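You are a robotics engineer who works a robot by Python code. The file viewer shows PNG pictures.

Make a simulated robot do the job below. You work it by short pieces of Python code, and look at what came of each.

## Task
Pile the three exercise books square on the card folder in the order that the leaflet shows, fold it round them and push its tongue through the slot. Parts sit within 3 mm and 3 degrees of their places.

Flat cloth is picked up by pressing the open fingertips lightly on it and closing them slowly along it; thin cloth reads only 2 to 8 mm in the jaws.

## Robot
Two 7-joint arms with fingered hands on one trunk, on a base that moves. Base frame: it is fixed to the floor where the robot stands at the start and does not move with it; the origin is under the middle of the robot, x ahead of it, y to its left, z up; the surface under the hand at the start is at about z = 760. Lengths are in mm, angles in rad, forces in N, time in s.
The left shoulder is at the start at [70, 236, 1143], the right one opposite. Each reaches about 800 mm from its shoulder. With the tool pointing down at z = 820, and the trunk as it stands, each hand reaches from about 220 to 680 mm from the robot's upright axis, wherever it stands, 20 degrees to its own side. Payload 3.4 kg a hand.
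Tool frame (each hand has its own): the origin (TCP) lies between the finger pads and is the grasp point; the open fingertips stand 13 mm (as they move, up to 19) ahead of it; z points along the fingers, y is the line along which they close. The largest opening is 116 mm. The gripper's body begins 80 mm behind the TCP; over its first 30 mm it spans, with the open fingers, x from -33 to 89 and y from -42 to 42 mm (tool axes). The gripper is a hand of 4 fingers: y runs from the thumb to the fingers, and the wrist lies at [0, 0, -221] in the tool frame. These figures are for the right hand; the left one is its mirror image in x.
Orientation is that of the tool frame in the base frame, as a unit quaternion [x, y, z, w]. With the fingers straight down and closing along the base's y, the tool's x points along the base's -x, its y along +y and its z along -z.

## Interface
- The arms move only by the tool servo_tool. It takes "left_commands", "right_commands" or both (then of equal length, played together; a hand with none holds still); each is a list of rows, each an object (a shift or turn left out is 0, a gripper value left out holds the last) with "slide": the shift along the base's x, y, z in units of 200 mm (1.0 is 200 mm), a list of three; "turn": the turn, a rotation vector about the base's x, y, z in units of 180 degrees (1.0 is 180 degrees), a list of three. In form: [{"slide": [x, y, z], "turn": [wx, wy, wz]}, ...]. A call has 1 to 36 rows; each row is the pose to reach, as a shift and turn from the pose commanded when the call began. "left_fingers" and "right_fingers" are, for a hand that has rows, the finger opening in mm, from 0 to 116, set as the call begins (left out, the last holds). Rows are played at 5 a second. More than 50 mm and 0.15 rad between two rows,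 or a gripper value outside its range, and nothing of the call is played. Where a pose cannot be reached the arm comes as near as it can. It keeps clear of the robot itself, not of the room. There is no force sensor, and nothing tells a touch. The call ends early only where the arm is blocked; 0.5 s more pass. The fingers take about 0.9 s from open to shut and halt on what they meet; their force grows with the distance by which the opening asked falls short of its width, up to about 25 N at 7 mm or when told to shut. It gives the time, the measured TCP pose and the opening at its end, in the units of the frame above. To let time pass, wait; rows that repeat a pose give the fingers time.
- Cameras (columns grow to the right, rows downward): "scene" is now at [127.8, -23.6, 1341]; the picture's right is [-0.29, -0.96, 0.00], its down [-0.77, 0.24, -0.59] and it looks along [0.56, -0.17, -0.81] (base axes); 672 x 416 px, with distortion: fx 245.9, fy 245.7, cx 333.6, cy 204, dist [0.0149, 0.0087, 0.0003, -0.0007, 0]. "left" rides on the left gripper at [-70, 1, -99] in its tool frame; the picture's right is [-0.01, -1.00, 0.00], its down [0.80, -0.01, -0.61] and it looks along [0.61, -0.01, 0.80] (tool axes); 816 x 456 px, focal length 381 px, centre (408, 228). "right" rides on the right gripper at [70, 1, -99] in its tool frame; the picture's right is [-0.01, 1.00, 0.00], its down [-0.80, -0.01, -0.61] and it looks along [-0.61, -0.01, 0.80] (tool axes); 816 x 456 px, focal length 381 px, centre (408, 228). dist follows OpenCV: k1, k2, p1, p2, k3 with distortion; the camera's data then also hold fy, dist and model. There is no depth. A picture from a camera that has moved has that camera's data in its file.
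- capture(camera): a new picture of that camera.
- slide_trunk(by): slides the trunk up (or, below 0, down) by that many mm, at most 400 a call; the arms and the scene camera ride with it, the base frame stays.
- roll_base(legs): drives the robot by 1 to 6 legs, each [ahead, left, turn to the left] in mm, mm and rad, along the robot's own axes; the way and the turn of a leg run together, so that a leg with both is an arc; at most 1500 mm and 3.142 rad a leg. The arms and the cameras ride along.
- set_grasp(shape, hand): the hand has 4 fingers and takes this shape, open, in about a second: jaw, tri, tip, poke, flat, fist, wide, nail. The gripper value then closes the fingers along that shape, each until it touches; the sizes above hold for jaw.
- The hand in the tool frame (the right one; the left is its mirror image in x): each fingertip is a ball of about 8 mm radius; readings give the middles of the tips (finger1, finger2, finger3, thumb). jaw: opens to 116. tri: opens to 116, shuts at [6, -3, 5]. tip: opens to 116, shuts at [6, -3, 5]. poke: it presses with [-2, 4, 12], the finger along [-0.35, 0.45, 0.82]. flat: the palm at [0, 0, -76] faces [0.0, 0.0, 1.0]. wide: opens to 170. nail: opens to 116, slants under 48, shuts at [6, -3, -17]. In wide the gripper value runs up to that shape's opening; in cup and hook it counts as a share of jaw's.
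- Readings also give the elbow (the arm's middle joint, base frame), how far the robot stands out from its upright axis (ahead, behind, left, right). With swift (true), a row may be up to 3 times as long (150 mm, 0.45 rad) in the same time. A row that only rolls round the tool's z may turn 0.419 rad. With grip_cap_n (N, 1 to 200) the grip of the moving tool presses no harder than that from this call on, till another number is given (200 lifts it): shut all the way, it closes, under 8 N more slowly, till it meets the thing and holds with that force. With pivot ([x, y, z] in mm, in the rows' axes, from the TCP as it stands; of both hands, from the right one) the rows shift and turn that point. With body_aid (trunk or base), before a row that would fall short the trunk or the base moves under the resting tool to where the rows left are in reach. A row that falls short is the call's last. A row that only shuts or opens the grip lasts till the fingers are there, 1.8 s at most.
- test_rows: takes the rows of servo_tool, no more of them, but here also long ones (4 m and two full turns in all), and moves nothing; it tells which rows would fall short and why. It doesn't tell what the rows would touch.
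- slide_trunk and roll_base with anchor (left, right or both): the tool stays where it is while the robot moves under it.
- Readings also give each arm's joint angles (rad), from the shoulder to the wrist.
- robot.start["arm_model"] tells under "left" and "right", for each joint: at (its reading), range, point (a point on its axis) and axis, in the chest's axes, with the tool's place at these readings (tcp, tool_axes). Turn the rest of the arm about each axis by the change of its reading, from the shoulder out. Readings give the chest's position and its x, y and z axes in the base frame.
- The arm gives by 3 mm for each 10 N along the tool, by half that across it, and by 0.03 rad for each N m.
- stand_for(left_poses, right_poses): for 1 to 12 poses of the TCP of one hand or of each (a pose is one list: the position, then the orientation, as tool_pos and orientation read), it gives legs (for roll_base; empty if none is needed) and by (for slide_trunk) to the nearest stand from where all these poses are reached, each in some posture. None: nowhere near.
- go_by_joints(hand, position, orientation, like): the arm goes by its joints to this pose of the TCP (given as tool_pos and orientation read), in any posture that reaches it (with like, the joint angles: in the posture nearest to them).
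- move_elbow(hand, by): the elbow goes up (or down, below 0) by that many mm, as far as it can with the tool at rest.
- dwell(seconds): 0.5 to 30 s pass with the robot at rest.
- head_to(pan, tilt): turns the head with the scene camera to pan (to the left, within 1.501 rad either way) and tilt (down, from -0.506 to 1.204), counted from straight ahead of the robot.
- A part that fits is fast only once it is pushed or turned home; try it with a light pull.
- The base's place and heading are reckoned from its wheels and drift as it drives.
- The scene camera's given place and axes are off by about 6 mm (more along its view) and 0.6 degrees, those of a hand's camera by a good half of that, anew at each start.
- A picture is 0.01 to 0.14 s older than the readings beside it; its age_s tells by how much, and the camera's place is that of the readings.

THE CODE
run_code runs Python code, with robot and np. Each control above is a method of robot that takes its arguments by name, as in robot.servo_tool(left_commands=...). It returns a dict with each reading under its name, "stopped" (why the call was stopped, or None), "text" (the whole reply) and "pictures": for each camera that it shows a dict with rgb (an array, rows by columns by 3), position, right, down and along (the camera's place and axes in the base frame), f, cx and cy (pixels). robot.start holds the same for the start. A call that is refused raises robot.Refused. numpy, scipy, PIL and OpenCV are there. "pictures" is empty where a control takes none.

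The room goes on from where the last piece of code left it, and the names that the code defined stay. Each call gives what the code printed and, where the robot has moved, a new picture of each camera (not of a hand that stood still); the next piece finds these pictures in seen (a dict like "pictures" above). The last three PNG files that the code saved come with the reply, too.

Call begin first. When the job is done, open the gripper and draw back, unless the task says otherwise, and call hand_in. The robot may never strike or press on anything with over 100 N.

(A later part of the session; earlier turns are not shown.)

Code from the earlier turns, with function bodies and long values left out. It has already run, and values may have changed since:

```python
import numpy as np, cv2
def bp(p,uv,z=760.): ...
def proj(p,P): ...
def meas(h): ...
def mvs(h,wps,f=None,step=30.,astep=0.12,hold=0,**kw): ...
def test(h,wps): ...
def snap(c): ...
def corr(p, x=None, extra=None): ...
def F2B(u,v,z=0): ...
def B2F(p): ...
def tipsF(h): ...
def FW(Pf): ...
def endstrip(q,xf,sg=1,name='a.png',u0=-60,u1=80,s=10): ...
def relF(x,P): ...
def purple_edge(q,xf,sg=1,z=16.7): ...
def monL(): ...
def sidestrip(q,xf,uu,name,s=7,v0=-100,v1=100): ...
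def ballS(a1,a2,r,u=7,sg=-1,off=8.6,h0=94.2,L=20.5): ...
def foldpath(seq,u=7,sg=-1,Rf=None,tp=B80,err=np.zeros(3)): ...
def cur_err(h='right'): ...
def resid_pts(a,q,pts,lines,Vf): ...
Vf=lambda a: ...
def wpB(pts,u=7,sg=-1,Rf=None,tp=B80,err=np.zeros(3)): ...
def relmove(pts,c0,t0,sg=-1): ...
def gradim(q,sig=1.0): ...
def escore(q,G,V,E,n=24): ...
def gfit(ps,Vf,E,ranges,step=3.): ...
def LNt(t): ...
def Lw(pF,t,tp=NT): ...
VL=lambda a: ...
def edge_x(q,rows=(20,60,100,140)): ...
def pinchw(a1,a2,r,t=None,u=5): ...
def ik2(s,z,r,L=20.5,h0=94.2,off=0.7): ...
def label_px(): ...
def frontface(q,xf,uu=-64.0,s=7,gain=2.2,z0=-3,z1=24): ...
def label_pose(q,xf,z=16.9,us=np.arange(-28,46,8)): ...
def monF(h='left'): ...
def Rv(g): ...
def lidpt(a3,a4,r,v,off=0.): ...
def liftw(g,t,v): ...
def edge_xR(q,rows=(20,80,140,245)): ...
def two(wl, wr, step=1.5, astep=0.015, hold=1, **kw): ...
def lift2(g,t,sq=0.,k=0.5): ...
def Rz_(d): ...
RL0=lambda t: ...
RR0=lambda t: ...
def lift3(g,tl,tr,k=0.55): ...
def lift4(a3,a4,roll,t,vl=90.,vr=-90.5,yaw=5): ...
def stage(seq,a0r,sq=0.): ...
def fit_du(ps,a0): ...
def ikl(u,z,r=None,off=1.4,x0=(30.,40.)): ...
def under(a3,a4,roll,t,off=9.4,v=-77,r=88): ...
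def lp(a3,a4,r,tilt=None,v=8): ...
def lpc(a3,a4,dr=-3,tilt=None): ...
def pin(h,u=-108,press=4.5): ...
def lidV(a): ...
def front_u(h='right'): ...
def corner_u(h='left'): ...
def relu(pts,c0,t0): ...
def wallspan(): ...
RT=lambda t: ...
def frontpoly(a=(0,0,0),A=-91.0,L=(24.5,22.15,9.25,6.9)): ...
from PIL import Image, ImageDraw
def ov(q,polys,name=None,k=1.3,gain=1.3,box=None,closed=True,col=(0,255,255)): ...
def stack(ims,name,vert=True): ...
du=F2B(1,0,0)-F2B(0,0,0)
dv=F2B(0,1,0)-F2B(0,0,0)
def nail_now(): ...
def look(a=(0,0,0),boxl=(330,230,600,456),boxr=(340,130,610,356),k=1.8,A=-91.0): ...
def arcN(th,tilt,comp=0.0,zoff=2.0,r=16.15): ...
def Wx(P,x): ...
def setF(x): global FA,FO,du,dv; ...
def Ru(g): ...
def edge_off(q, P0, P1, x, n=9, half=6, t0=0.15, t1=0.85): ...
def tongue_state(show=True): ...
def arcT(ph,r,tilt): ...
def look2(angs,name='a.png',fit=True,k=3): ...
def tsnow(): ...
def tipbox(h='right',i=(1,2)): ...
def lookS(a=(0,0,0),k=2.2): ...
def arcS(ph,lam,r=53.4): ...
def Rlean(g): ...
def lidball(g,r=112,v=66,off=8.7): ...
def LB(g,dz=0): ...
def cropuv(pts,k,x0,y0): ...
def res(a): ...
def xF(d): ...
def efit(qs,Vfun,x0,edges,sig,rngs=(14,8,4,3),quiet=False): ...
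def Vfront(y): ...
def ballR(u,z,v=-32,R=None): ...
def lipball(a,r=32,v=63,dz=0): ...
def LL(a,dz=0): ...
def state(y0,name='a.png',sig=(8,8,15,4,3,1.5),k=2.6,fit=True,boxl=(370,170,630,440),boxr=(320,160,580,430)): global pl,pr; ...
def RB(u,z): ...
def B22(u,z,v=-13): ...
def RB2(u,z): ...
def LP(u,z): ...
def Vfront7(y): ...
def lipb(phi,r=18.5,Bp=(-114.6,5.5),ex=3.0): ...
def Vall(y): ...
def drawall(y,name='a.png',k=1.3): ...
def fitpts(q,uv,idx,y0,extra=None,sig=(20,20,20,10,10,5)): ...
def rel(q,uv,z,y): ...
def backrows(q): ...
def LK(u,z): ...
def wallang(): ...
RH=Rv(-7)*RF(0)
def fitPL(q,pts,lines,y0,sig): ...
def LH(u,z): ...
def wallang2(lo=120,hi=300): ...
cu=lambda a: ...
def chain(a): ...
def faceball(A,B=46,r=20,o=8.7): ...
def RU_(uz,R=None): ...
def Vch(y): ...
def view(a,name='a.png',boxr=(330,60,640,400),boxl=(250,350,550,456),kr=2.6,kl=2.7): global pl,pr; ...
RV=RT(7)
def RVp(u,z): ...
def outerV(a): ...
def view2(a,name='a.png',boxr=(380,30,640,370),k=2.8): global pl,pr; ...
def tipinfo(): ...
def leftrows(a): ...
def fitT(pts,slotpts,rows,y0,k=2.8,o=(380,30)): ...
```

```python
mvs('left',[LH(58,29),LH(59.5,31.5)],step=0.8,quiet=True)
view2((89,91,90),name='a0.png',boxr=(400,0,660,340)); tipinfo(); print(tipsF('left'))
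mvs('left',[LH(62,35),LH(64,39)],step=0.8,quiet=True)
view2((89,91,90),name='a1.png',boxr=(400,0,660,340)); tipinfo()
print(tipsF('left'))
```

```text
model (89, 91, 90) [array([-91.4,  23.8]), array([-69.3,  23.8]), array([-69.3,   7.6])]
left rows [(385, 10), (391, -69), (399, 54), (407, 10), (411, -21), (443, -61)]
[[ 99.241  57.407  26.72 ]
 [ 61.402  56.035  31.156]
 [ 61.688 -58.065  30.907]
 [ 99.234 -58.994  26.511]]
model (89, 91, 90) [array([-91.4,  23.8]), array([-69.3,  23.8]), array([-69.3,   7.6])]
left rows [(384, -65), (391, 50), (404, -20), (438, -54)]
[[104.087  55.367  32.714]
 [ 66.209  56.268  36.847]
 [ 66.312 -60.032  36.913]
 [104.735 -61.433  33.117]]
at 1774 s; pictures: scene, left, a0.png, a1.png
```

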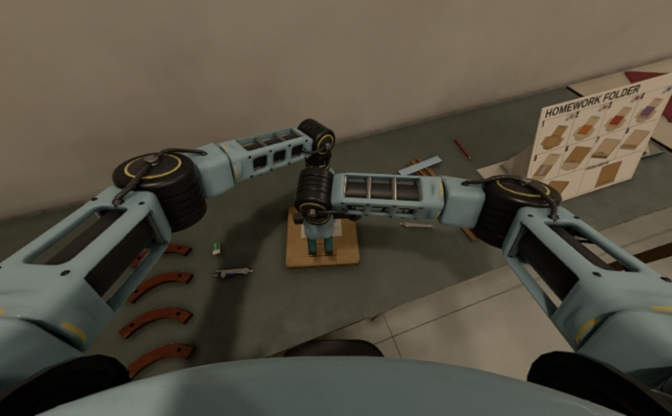

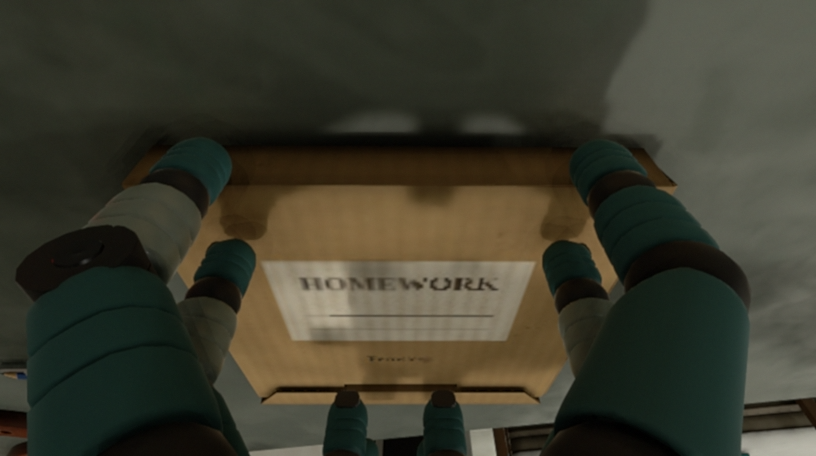

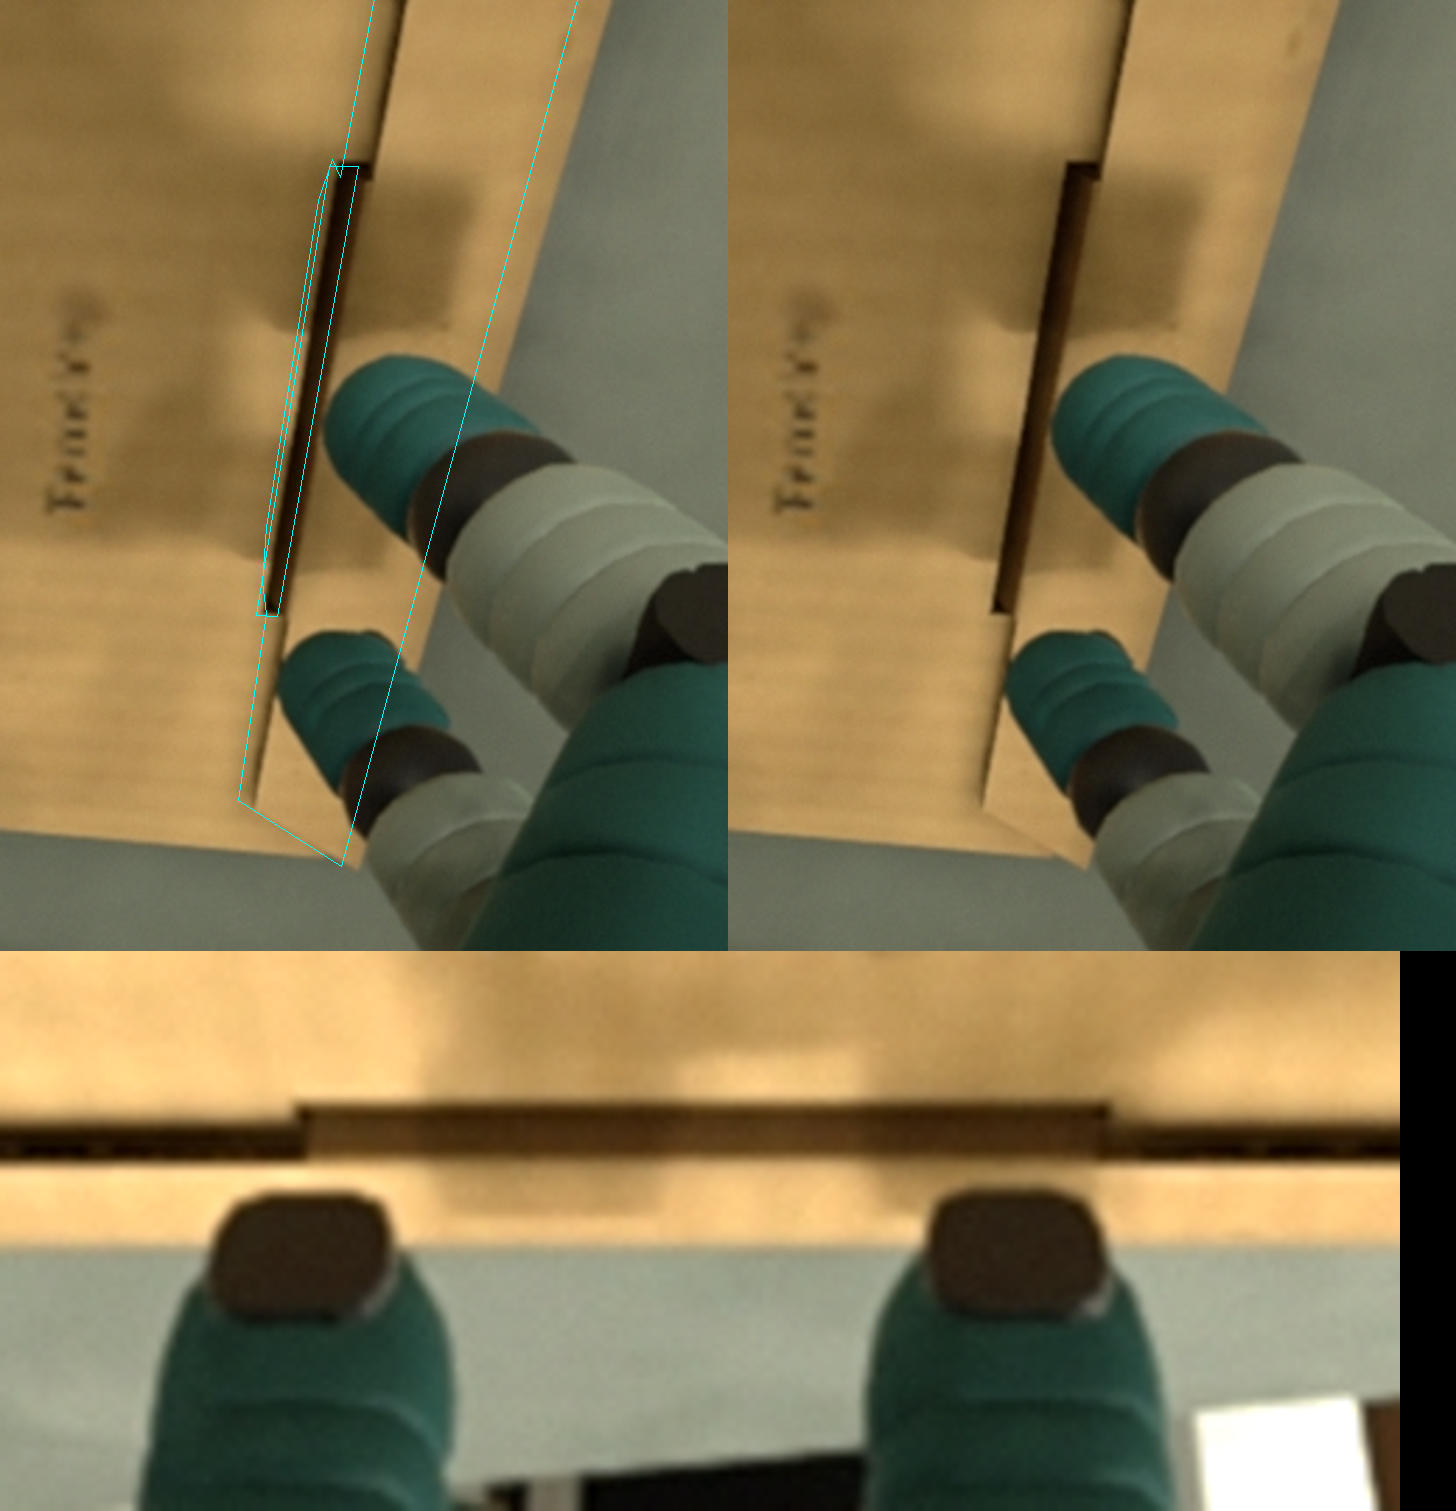

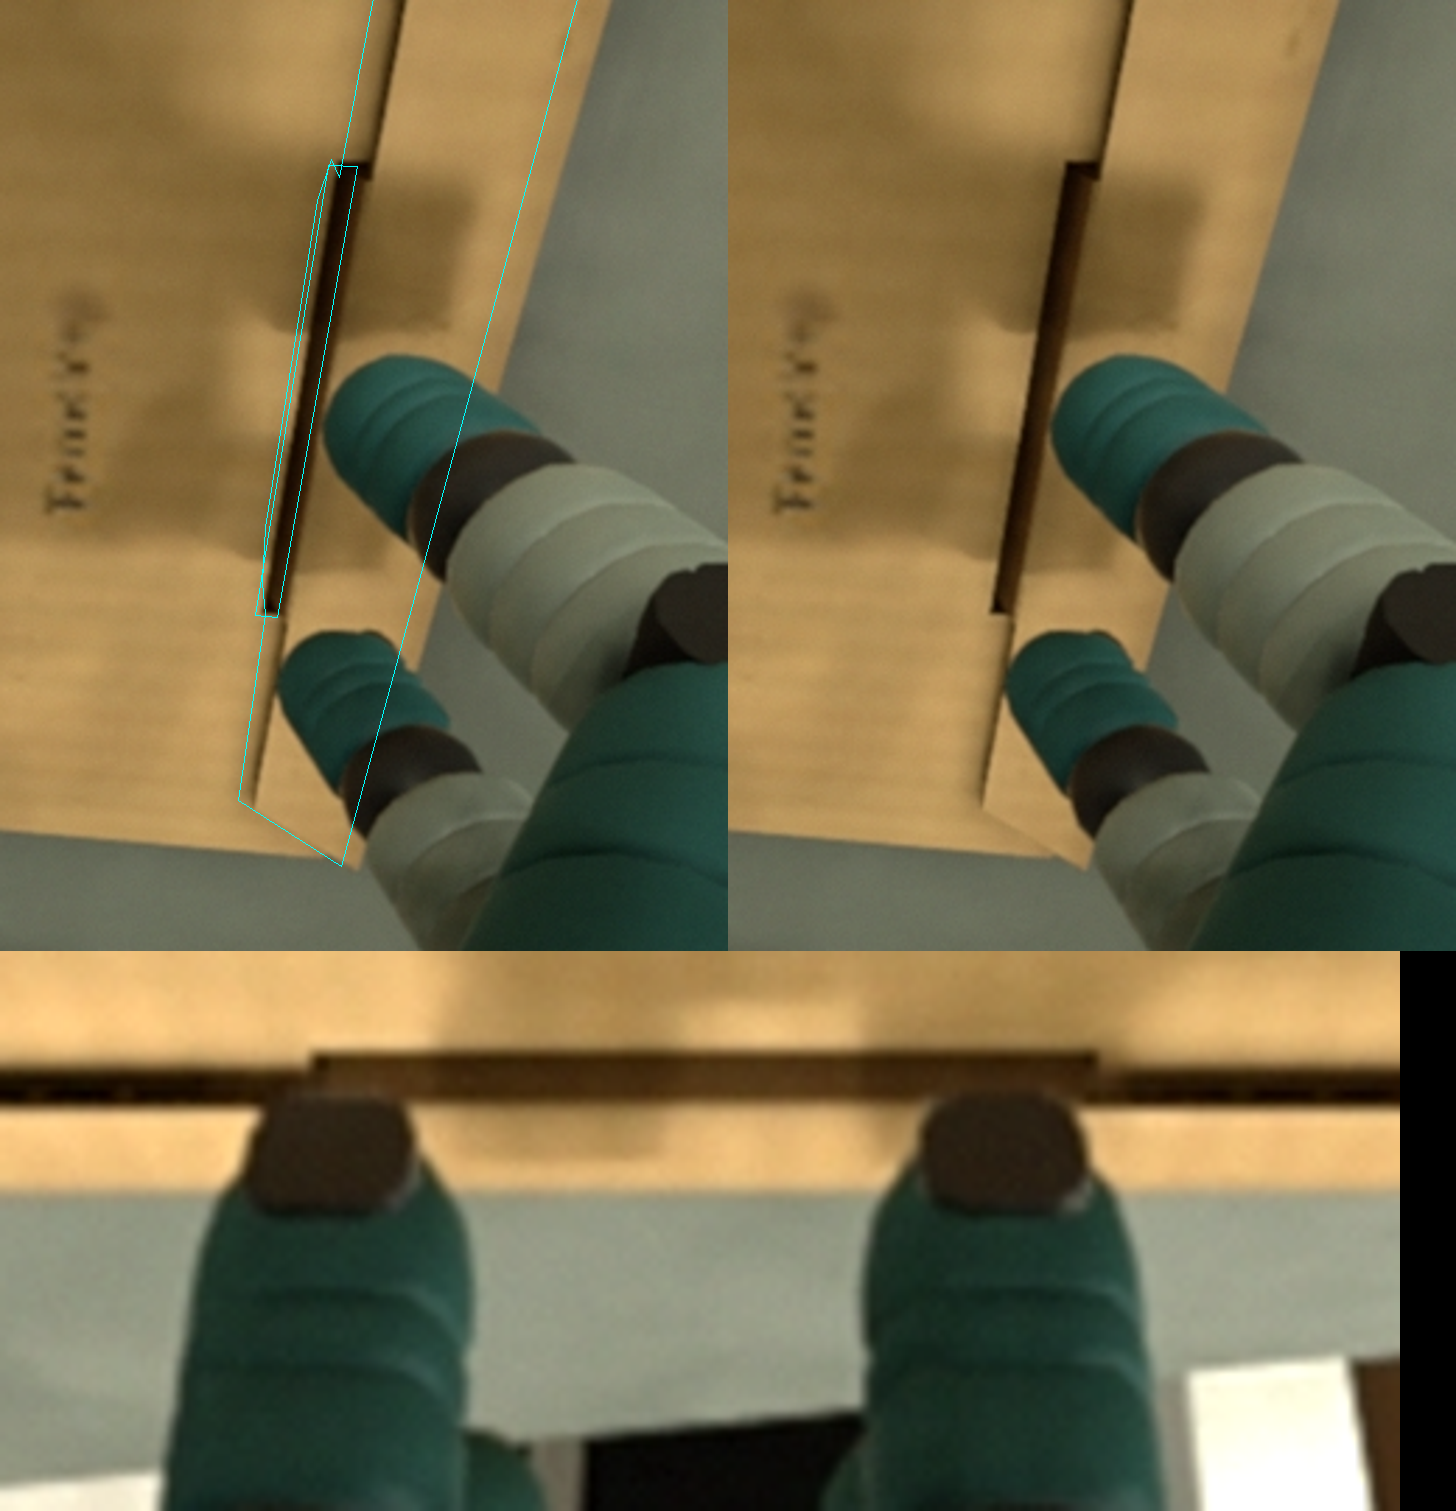

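```python
mvs('left',[LH(68,50),LH(76,70),LH(90,130)],step=8,quiet=True)
mvs('right',[RVp(-80,110)],step=8,quiet=True)
pl=corr(snap('left')); pr=corr(snap('right'))
print(meas('left'),meas('right'))
import os; print([f for f in os.listdir('.') if f.endswith('png')][:200])
```

```text
(h, wps, f=None, step=30.0, astep=0.12, hold=0, **kw)
(array([658.2,  29.7, 892.2]), Rotation.from_matrix(array([[-0.86 ,  0.499, -0.106],
                            [ 0.496,  0.866,  0.059],
                            [ 0.122, -0.002, -0.993]]))) (array([527.7, 107.3, 881. ]), Rotation.from_matrix(array([[-0.496, -0.862,  0.105],
                            [-0.868,  0.492, -0.057],
                            [-0.002, -0.119, -0.993]])))
['a1.png', 'a.png', 'c.png', 's.png', 'l.png', 'a0.png', 'b.png']
at 1780 s; pictures: scene, right, left
```

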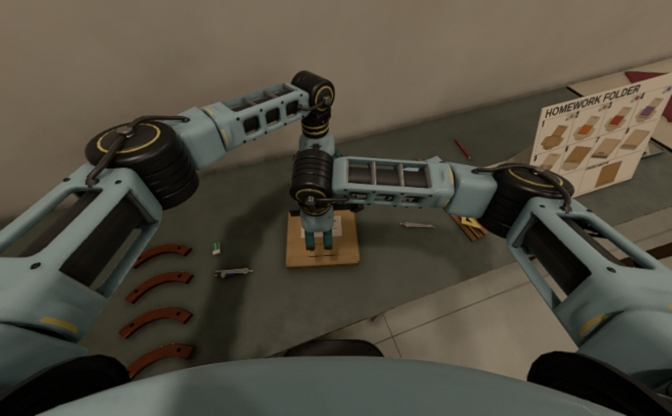

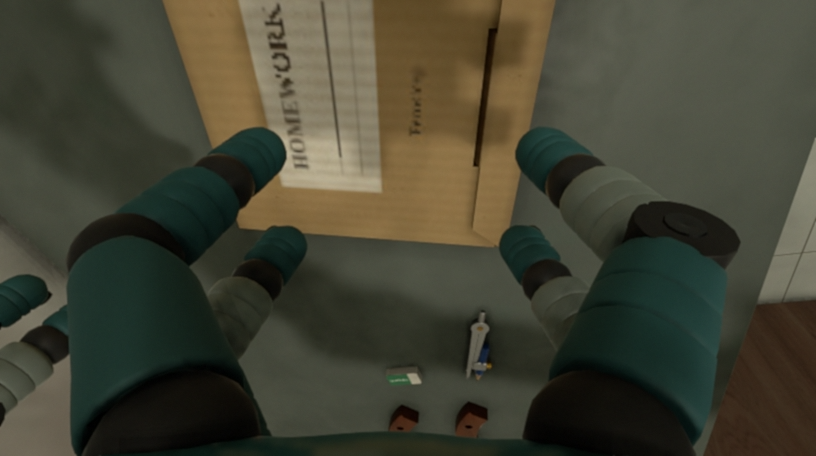

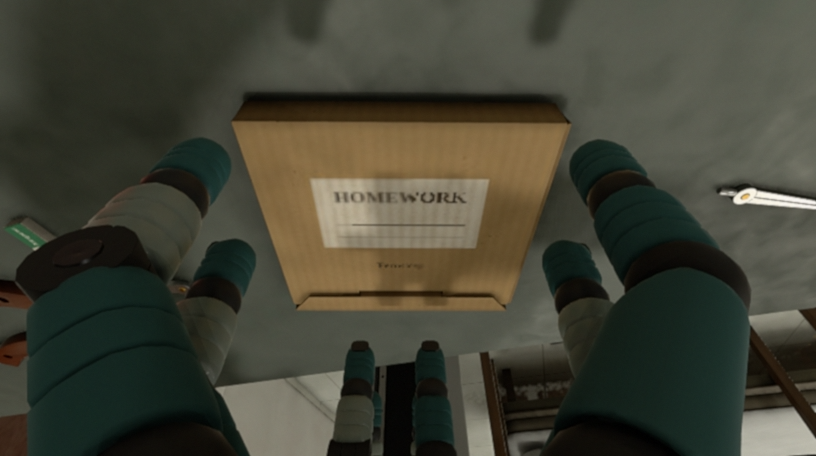

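```python
Rr=Ru(25)*RT(0)
print(Rr.apply([0,0,-1])@du, Rr.apply([0,0,-1])@dv)
wr=[(F2B(-60,-130,120),RT(0)),(F2B(-70,-135,70),Rr),(F2B(-70,-135,45),Rr)]
print(test('right',wr))
wl=[(F2B(60,120,130),RH),(F2B(-40,150,120),RT(0)),(F2B(-75,140,70),Rlean(25)),(F2B(-75,140,50),Rlean(25))]
print(test('left',wl))
```

```text
0.0 -0.4226182617407144
every row is in reach
right fingertips at the last pose, as now bent (base frame): [[390.0, 14.0, 793.0], [407.0, 44.0, 808.0], [481.0, 2.0, 808.0], [465.0, -28.0, 792.0]]
every row is in reach
left fingertips at the last pose, as now bent (base frame): [[524.0, 288.0, 798.0], [506.0, 258.0, 814.0], [607.0, 200.0, 814.0], [625.0, 229.0, 798.0]]
at 1780 s; pictures: scene
```

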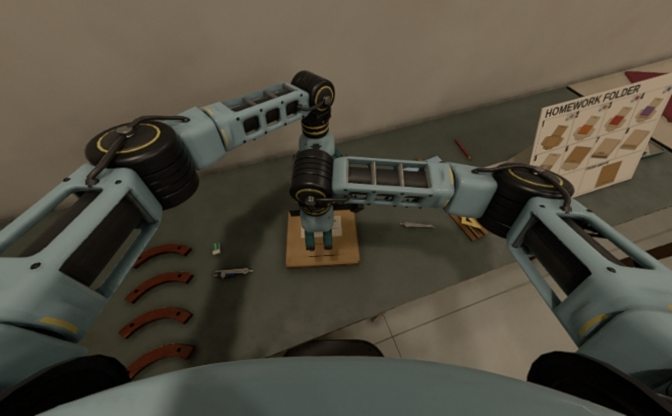

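```python
mvs('right',wr,f=116,step=15,astep=0.08,quiet=True)
mvs('left',wl,f=116,step=15,astep=0.08,quiet=True)
pl=corr(snap('left')); pr=corr(snap('right'))
print(tipsF('left').round(0),tipsF('right').round(0))
ov(pl,[],name='a0.png',k=3.5,gain=1.8,box=(240,80,640,300))
ov(pr,[],name='a1.png',k=3.5,gain=1.8,box=(180,80,580,300))
```

```text
[[-140.  155.   37.]
 [-140.  121.   53.]
 [  -8.  121.   53.]
 [  -7.  156.   38.]] [[-137. -149.   34.]
 [-137. -116.   51.]
 [  -4. -114.   50.]
 [  -5. -149.   33.]]
at 1792 s; pictures: scene, right, left, a0.png, a1.png
```

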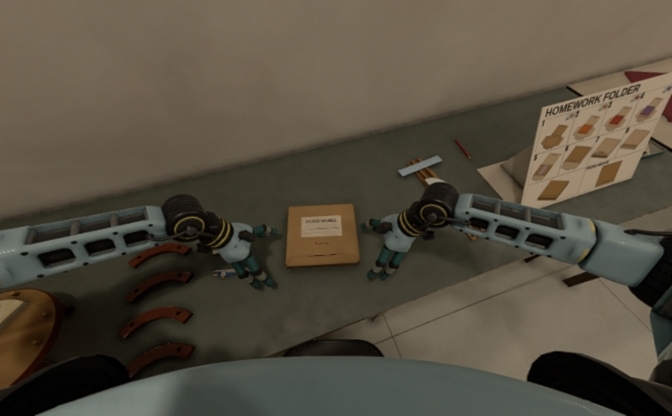

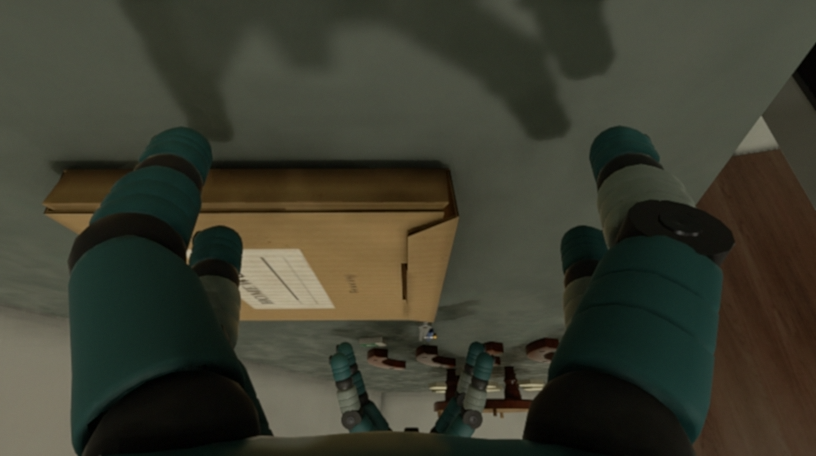

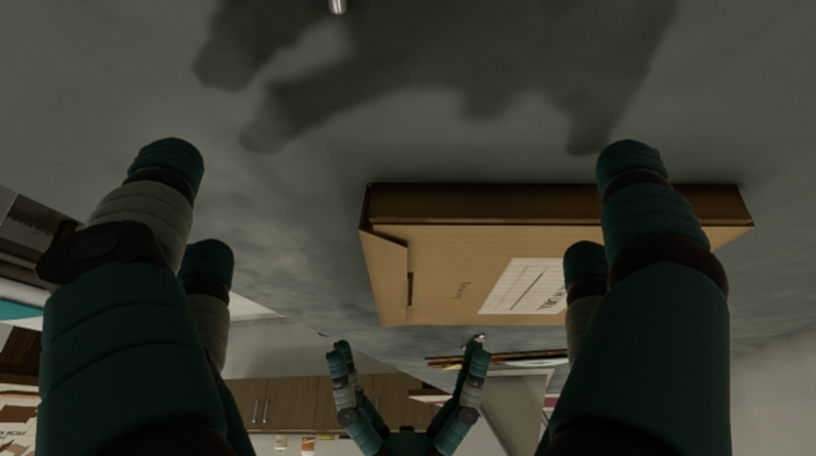

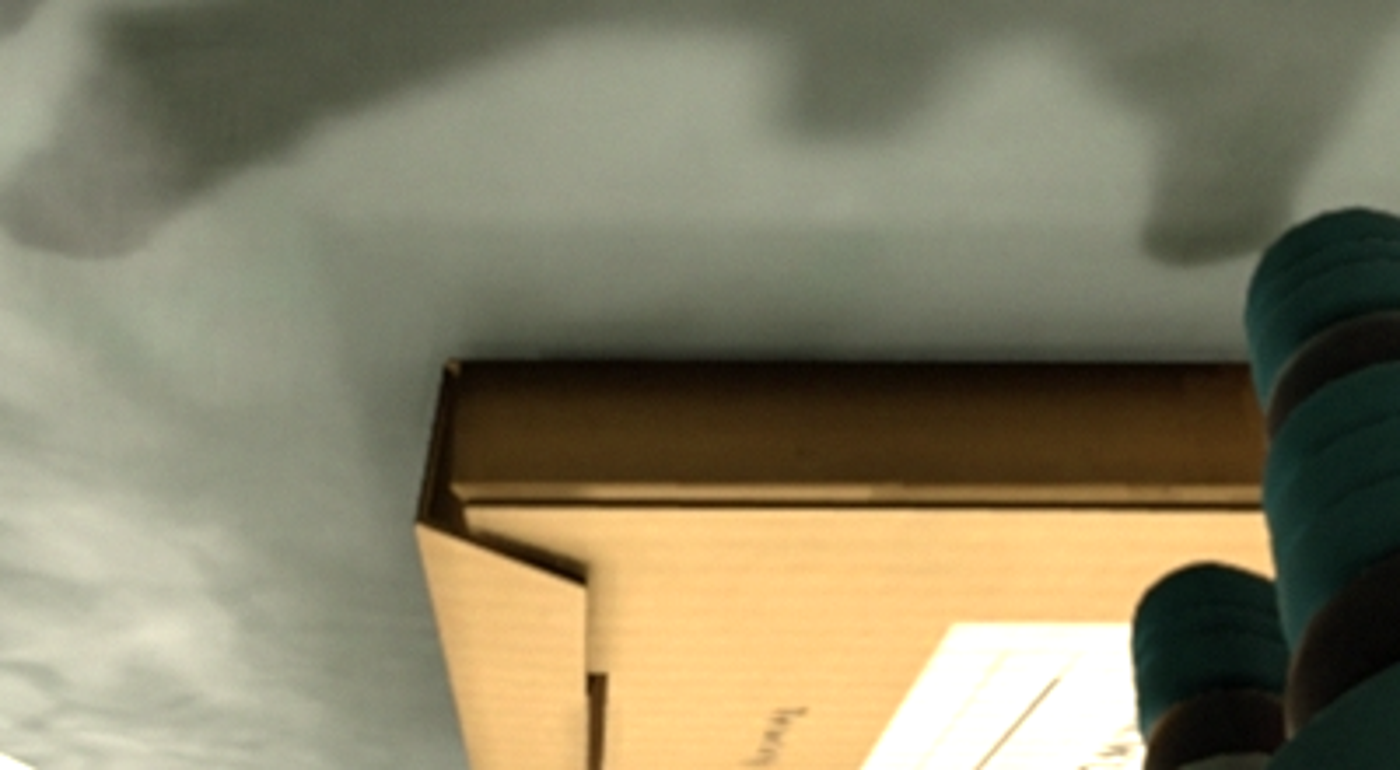

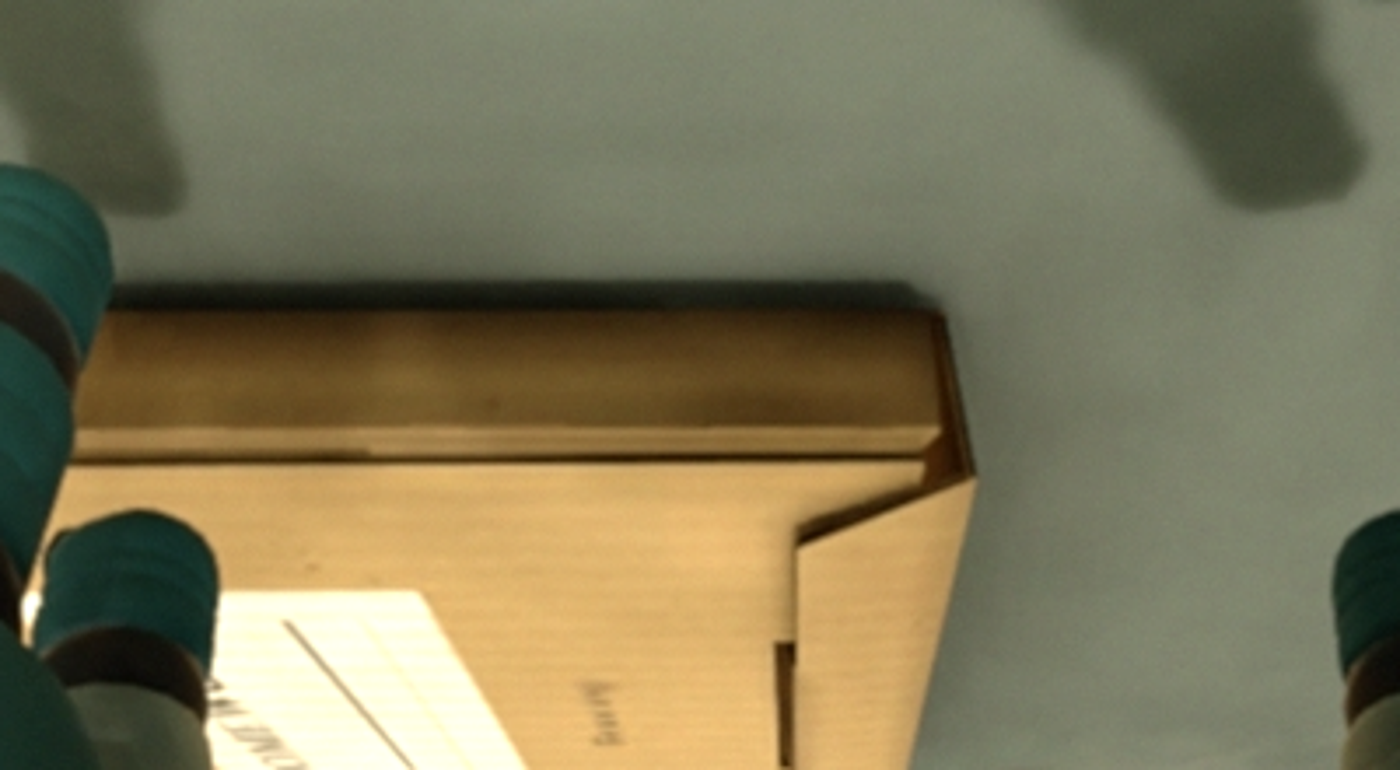

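```python
sideL,sideR=pl,pr
i1=ov(pl,[],k=10,gain=2.0,box=(345,170,435,330)); i2=ov(pr,[],k=10,gain=1.7,box=(385,160,475,320))
I=Image.new('RGB',(1800,1600)); I.paste(i1,(0,0)); I.paste(i2,(900,0)); I.save('a0.png')
for q in (pl,pr): print(B2F(q['position']))
```

```text
[-71.794 246.922 105.965]
[ -69.974 -240.987  107.192]
at 1792 s; pictures: a0.png
```

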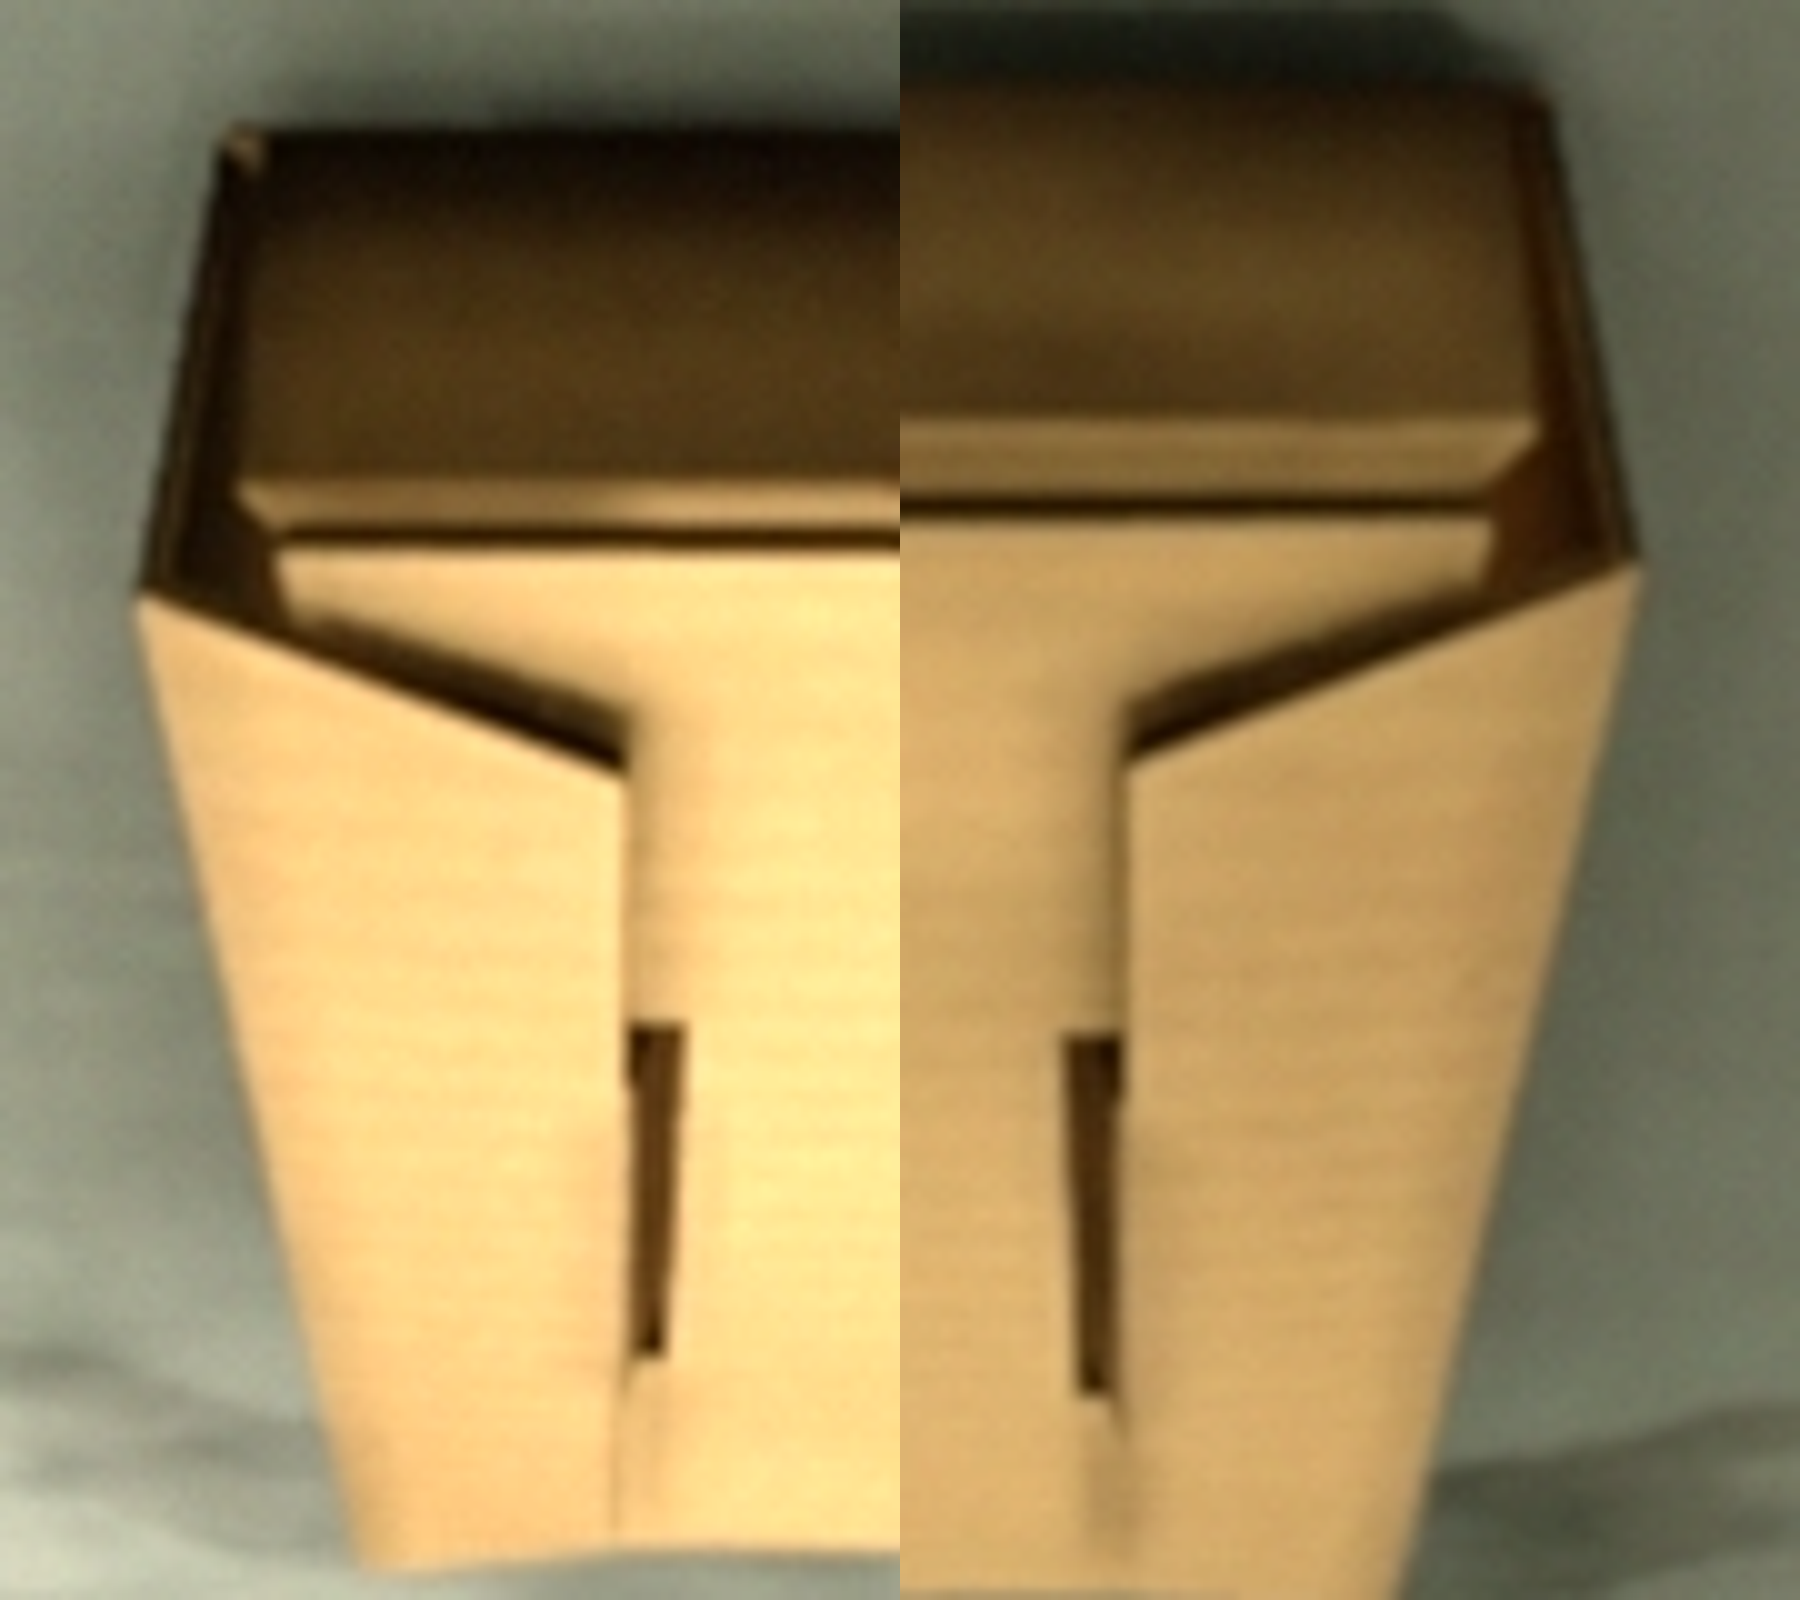

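```python
def hitv(q,uv,v):
    a=B2F(q['position']); b=B2F(bp(q,np.array(uv,float),700.0))
    t=(v-a[1])/(b[1]-a[1]); return a+t*(b-a)
Lp=lambda x,y:(345+x/10-0.5,170+y/10-0.5)
Rp=lambda x,y:(385+(x-900)/10-0.5,160+y/10-0.5)
print('LEFT')
for n,xy,v in [('wall base outer',(220,145),94.2),('B outer',(137,595),94.2),('C lip',(626,782),78.2),('lid front',(272,550),94.2),('slot near rear',(686,1024),35.6),('slot far rear',(667,1360),-35.6),('tongue top near',(630,1092),34.5),('side wall top',(237,480),95.5),('side wall base',(265,130),95.5),('B far',(362,1572),-94.2)]:
    print(n,hitv(sideL,Lp(*xy),v).round(1))
print('RIGHT')
for n,xy,v in [('wall base outer',(1552,100),-94.2),('B outer',(1643,565),-94.2),('C lip',(1130,775),-78.2),('lid front',(1493,518),-94.2),('slot near rear',(1061,1035),-35.6),('slot far rear',(1080,1395),35.6),('tongue top near',(1124,1105),-34.5),('side wall top',(1540,418),-95.5)]:
    print(n,hitv(sideR,Rp(*xy),v).round(1))
i1=ov(sideL,[],k=8,gain=2.0,box=(680,165,780,265)); i2=ov(sideR,[],k=8,gain=1.7,box=(25,150,125,250))
I=Image.new('RGB',(1600,800)); I.paste(i1,(0,0)); I.paste(i2,(800,0)); I.save('a0.png')
```

```text
LEFT
wall base outer [-90.9  94.2   1.5]
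B outer [-93.4  94.2  26.1]
C lip [-71.2  78.2  27.9]
lid front [-87.4  94.2  23.7]
slot near rear [-67.5  35.6  23.9]
slot far rear [-67.6 -35.6  23.4]
tongue top near [-70.8  34.5  27.8]
side wall top [-89.   95.5  20.8]
side wall base [-88.6  95.5   1.5]
B far [-93.9 -94.2  25.6]
RIGHT
wall base outer [-90.5 -94.2  -0.8]
B outer [-93.  -94.2  24.5]
C lip [-70.3 -78.2  26.8]
lid front [-86.5 -94.2  22. ]
slot near rear [-66.3 -35.6  22.6]
slot far rear [-66.5  35.6  22.2]
tongue top near [-69.9 -34.5  26.5]
side wall top [-88.7 -95.5  17.6]
at 1792 s; pictures: a0.png
```

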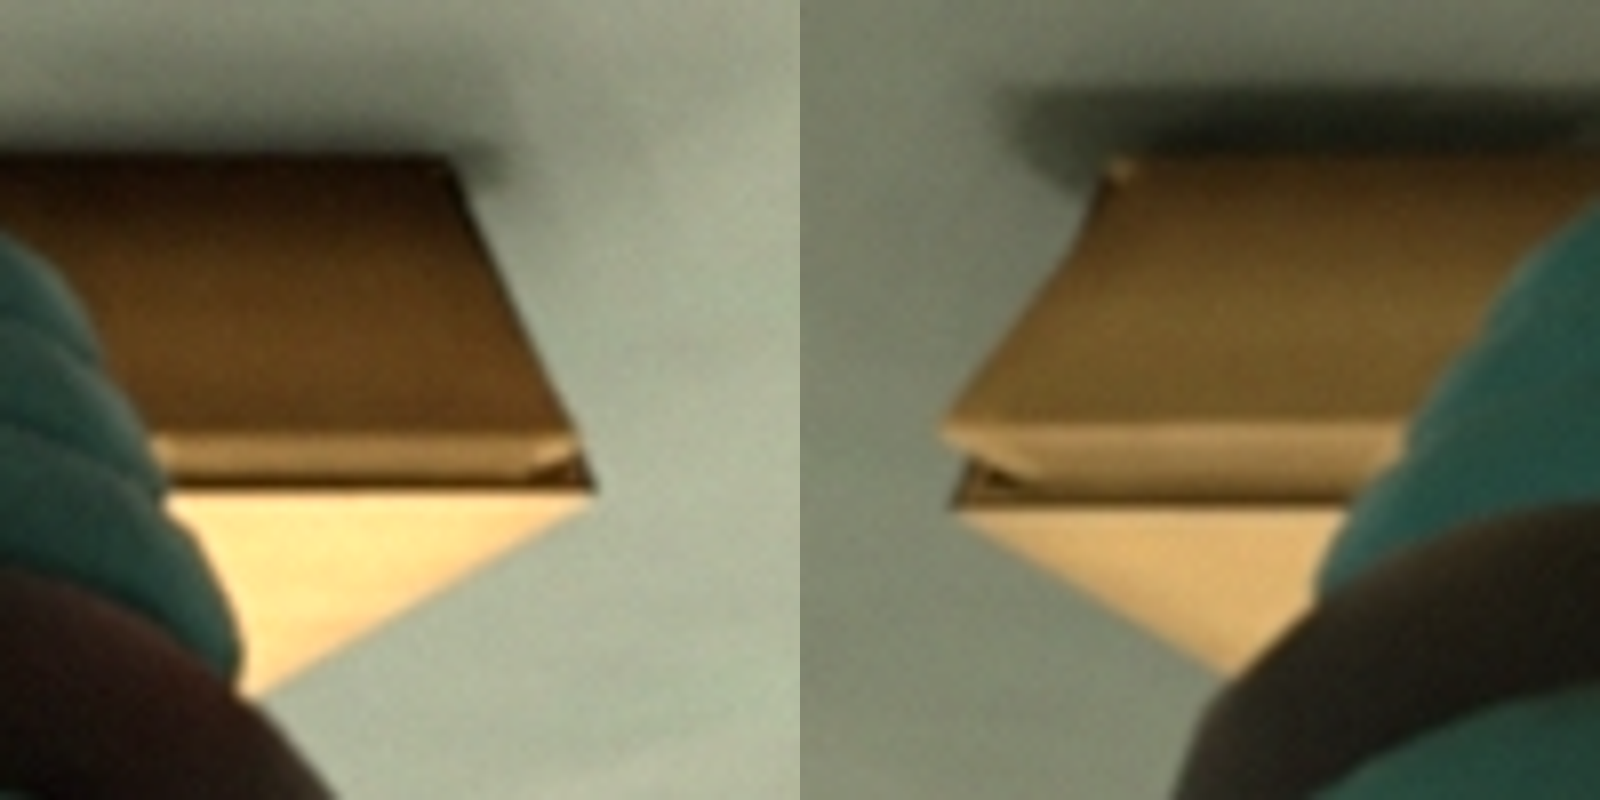

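```python
w=[(F2B(-72,140,62),Rlean(25)),(F2B(-72,10,62),Rlean(25)),(F2B(-72,5,57),Rlean(25))]
print(test('left',w))
mvs('left',w,step=12,quiet=True)
q1=corr(snap('left')); print(tipsF('left').round(0), B2F(q1['position']))
r=robot.dwell(seconds=30)
q2=corr(snap('left'))
uv=proj(q1,FW(np.array([[-69,35.6,23],[-69,-35.6,23]]))); print(uv)
b=(int(uv[0,0])-50,int(uv[0,1])-30,int(uv[0,0])+50,int(uv[0,1])+170)
i1=ov(q1,[],k=7,gain=2.2,box=b); i2=ov(q2,[],k=7,gain=2.2,box=b)
I=Image.new('RGB',(1400,1400)); I.paste(i1,(0,0)); I.paste(i2,(700,0)); I.save('a0.png'); print(b)
```

```text
every row is in reach
left fingertips at the last pose, as now bent (base frame): [[452.0, 173.0, 805.0], [435.0, 143.0, 821.0], [549.0, 78.0, 821.0], [568.0, 107.0, 805.0]]
[[-136.   20.   43.]
 [-137.  -14.   59.]
 [  -5.  -14.   60.]
 [  -4.   21.   44.]] [-68.925 109.833 112.667]
[[406.112  70.435]
 [405.74  202.981]]
(356, 40, 456, 240)
at 1826 s; pictures: scene, left, a0.png
```

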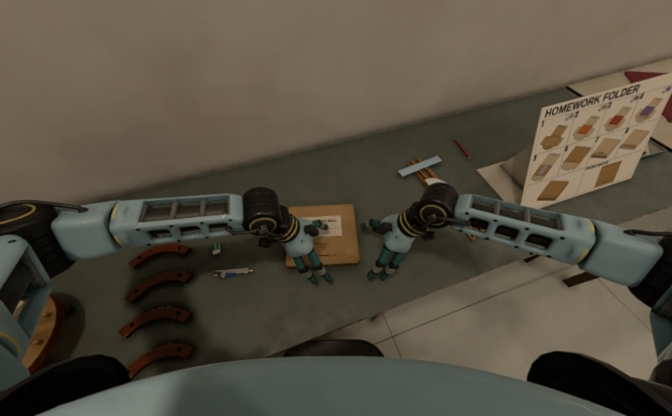

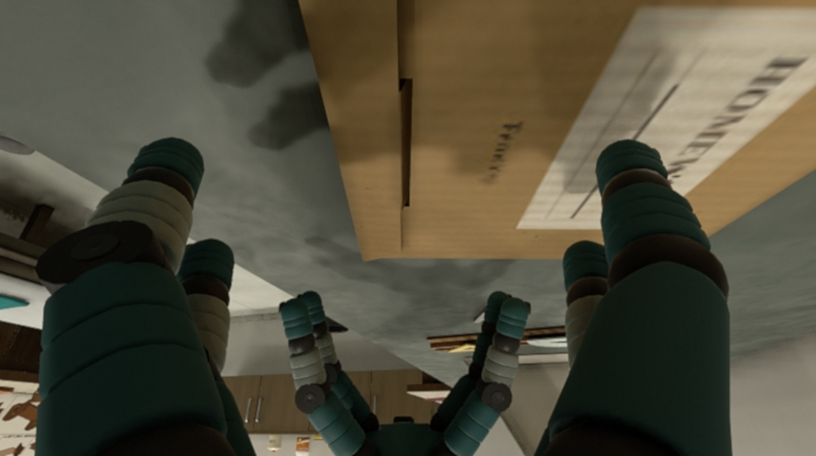

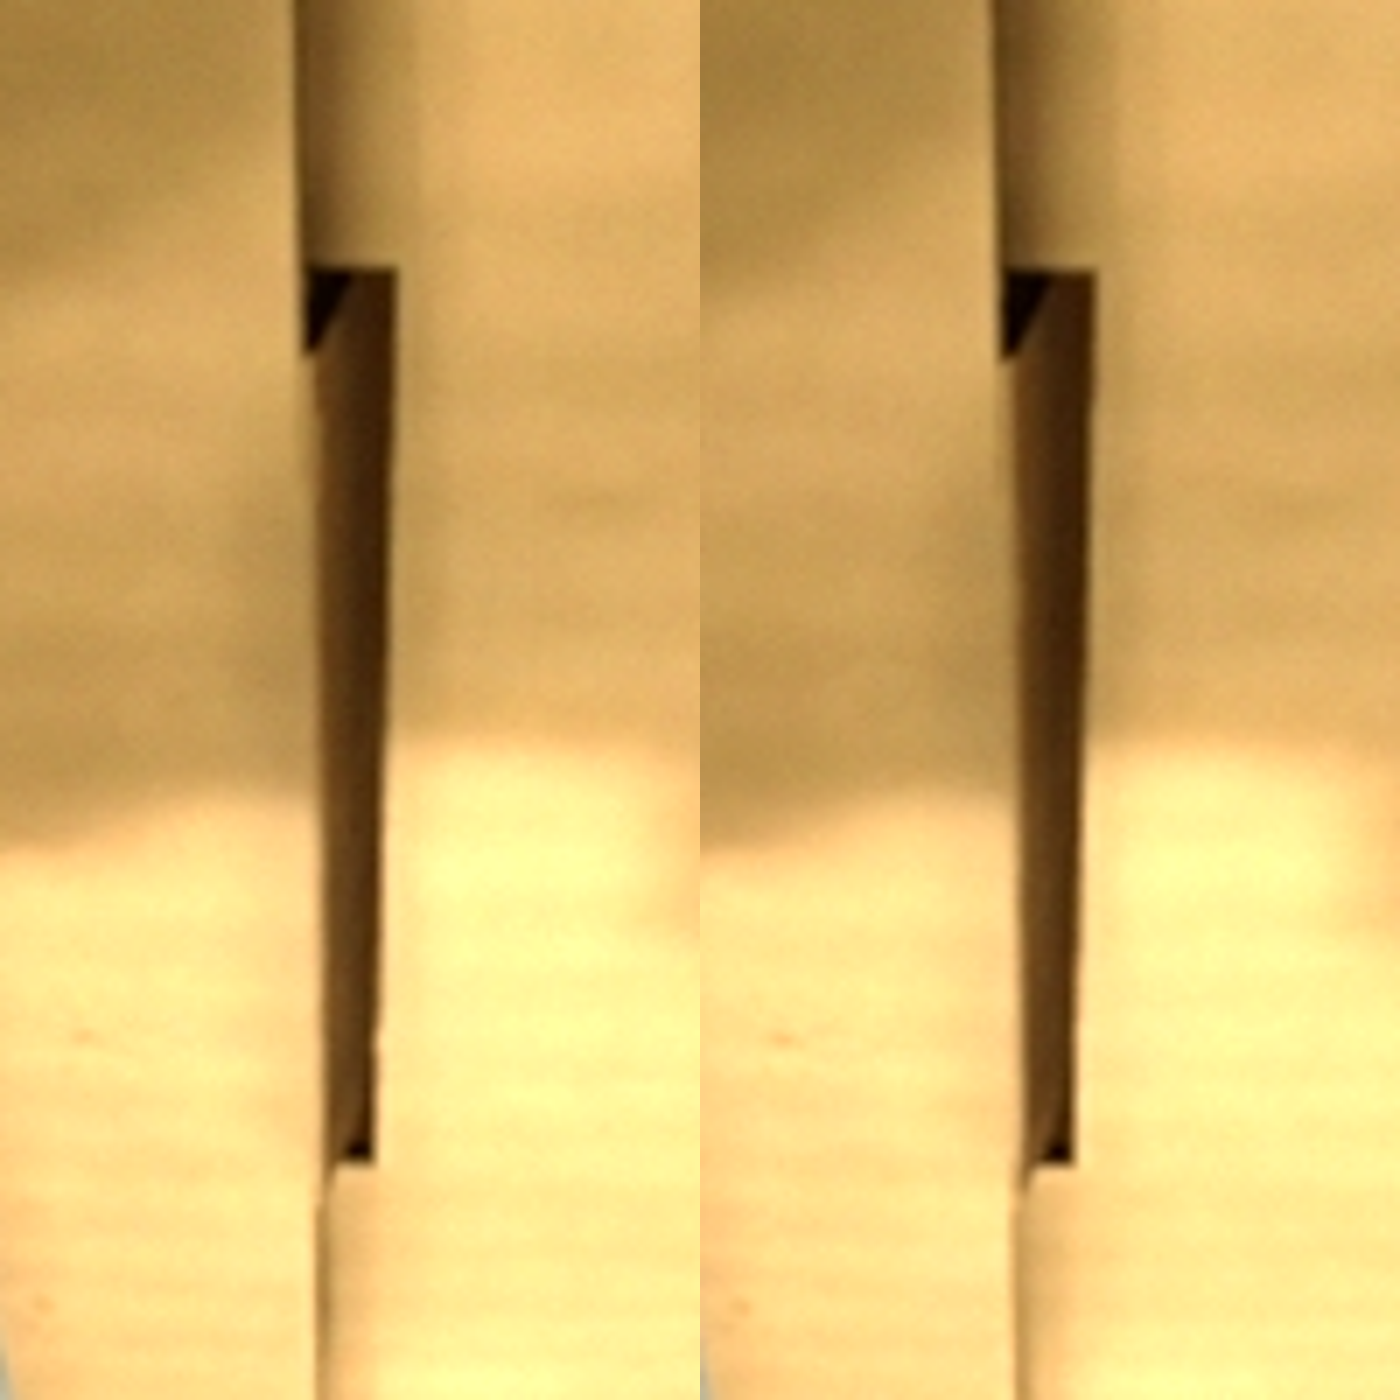

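```python
a_=hitv(q1,(356+316/7-.5,40+352/7-.5),34.5); b_=hitv(q1,(356+350/7-.5,40+272/7-.5),34.5); print('tongue edge',a_.round(1),b_.round(1),np.degrees(np.arctan2(b_[0]-a_[0],a_[2]-b_[2])))
mvs('left',[(F2B(-72,10,64),Rlean(25)),(F2B(-74,150,64),Rlean(25)),(F2B(-75,150,50),Rlean(25))],step=15,quiet=True)
w=[(F2B(-65,-135,80),Rr),(F2B(-45,-100,100),RV),RVp(-71,80),RVp(-70,46)]
print(test('right',w))
mvs('right',w,f=70,step=12,astep=0.08,quiet=True)
print(tipsF('right').round(1))
def sidev(name,box=(335,160,465,340),k=7):
    q=corr(snap('left')); ov(q,[],name=name,k=k,gain=2.0,box=box); return q
s0=sidev('a0.png')
```

```text
tongue edge [-70.5  34.5  29.5] [-69.2  34.5  24.9] 16.34114168228485
every row is in reach
right fingertips at the last pose, as now bent (base frame): [[470.0, 118.0, 804.0], [488.0, 151.0, 805.0], [602.0, 85.0, 820.0], [583.0, 52.0, 820.0]]
[[-71.4 -19.4  47.1]
 [-71.8  18.9  47.2]
 [ 13.6  18.   58.5]
 [ 14.3 -19.5  56.5]]
at 1833 s; pictures: scene, right, left, a0.png
```

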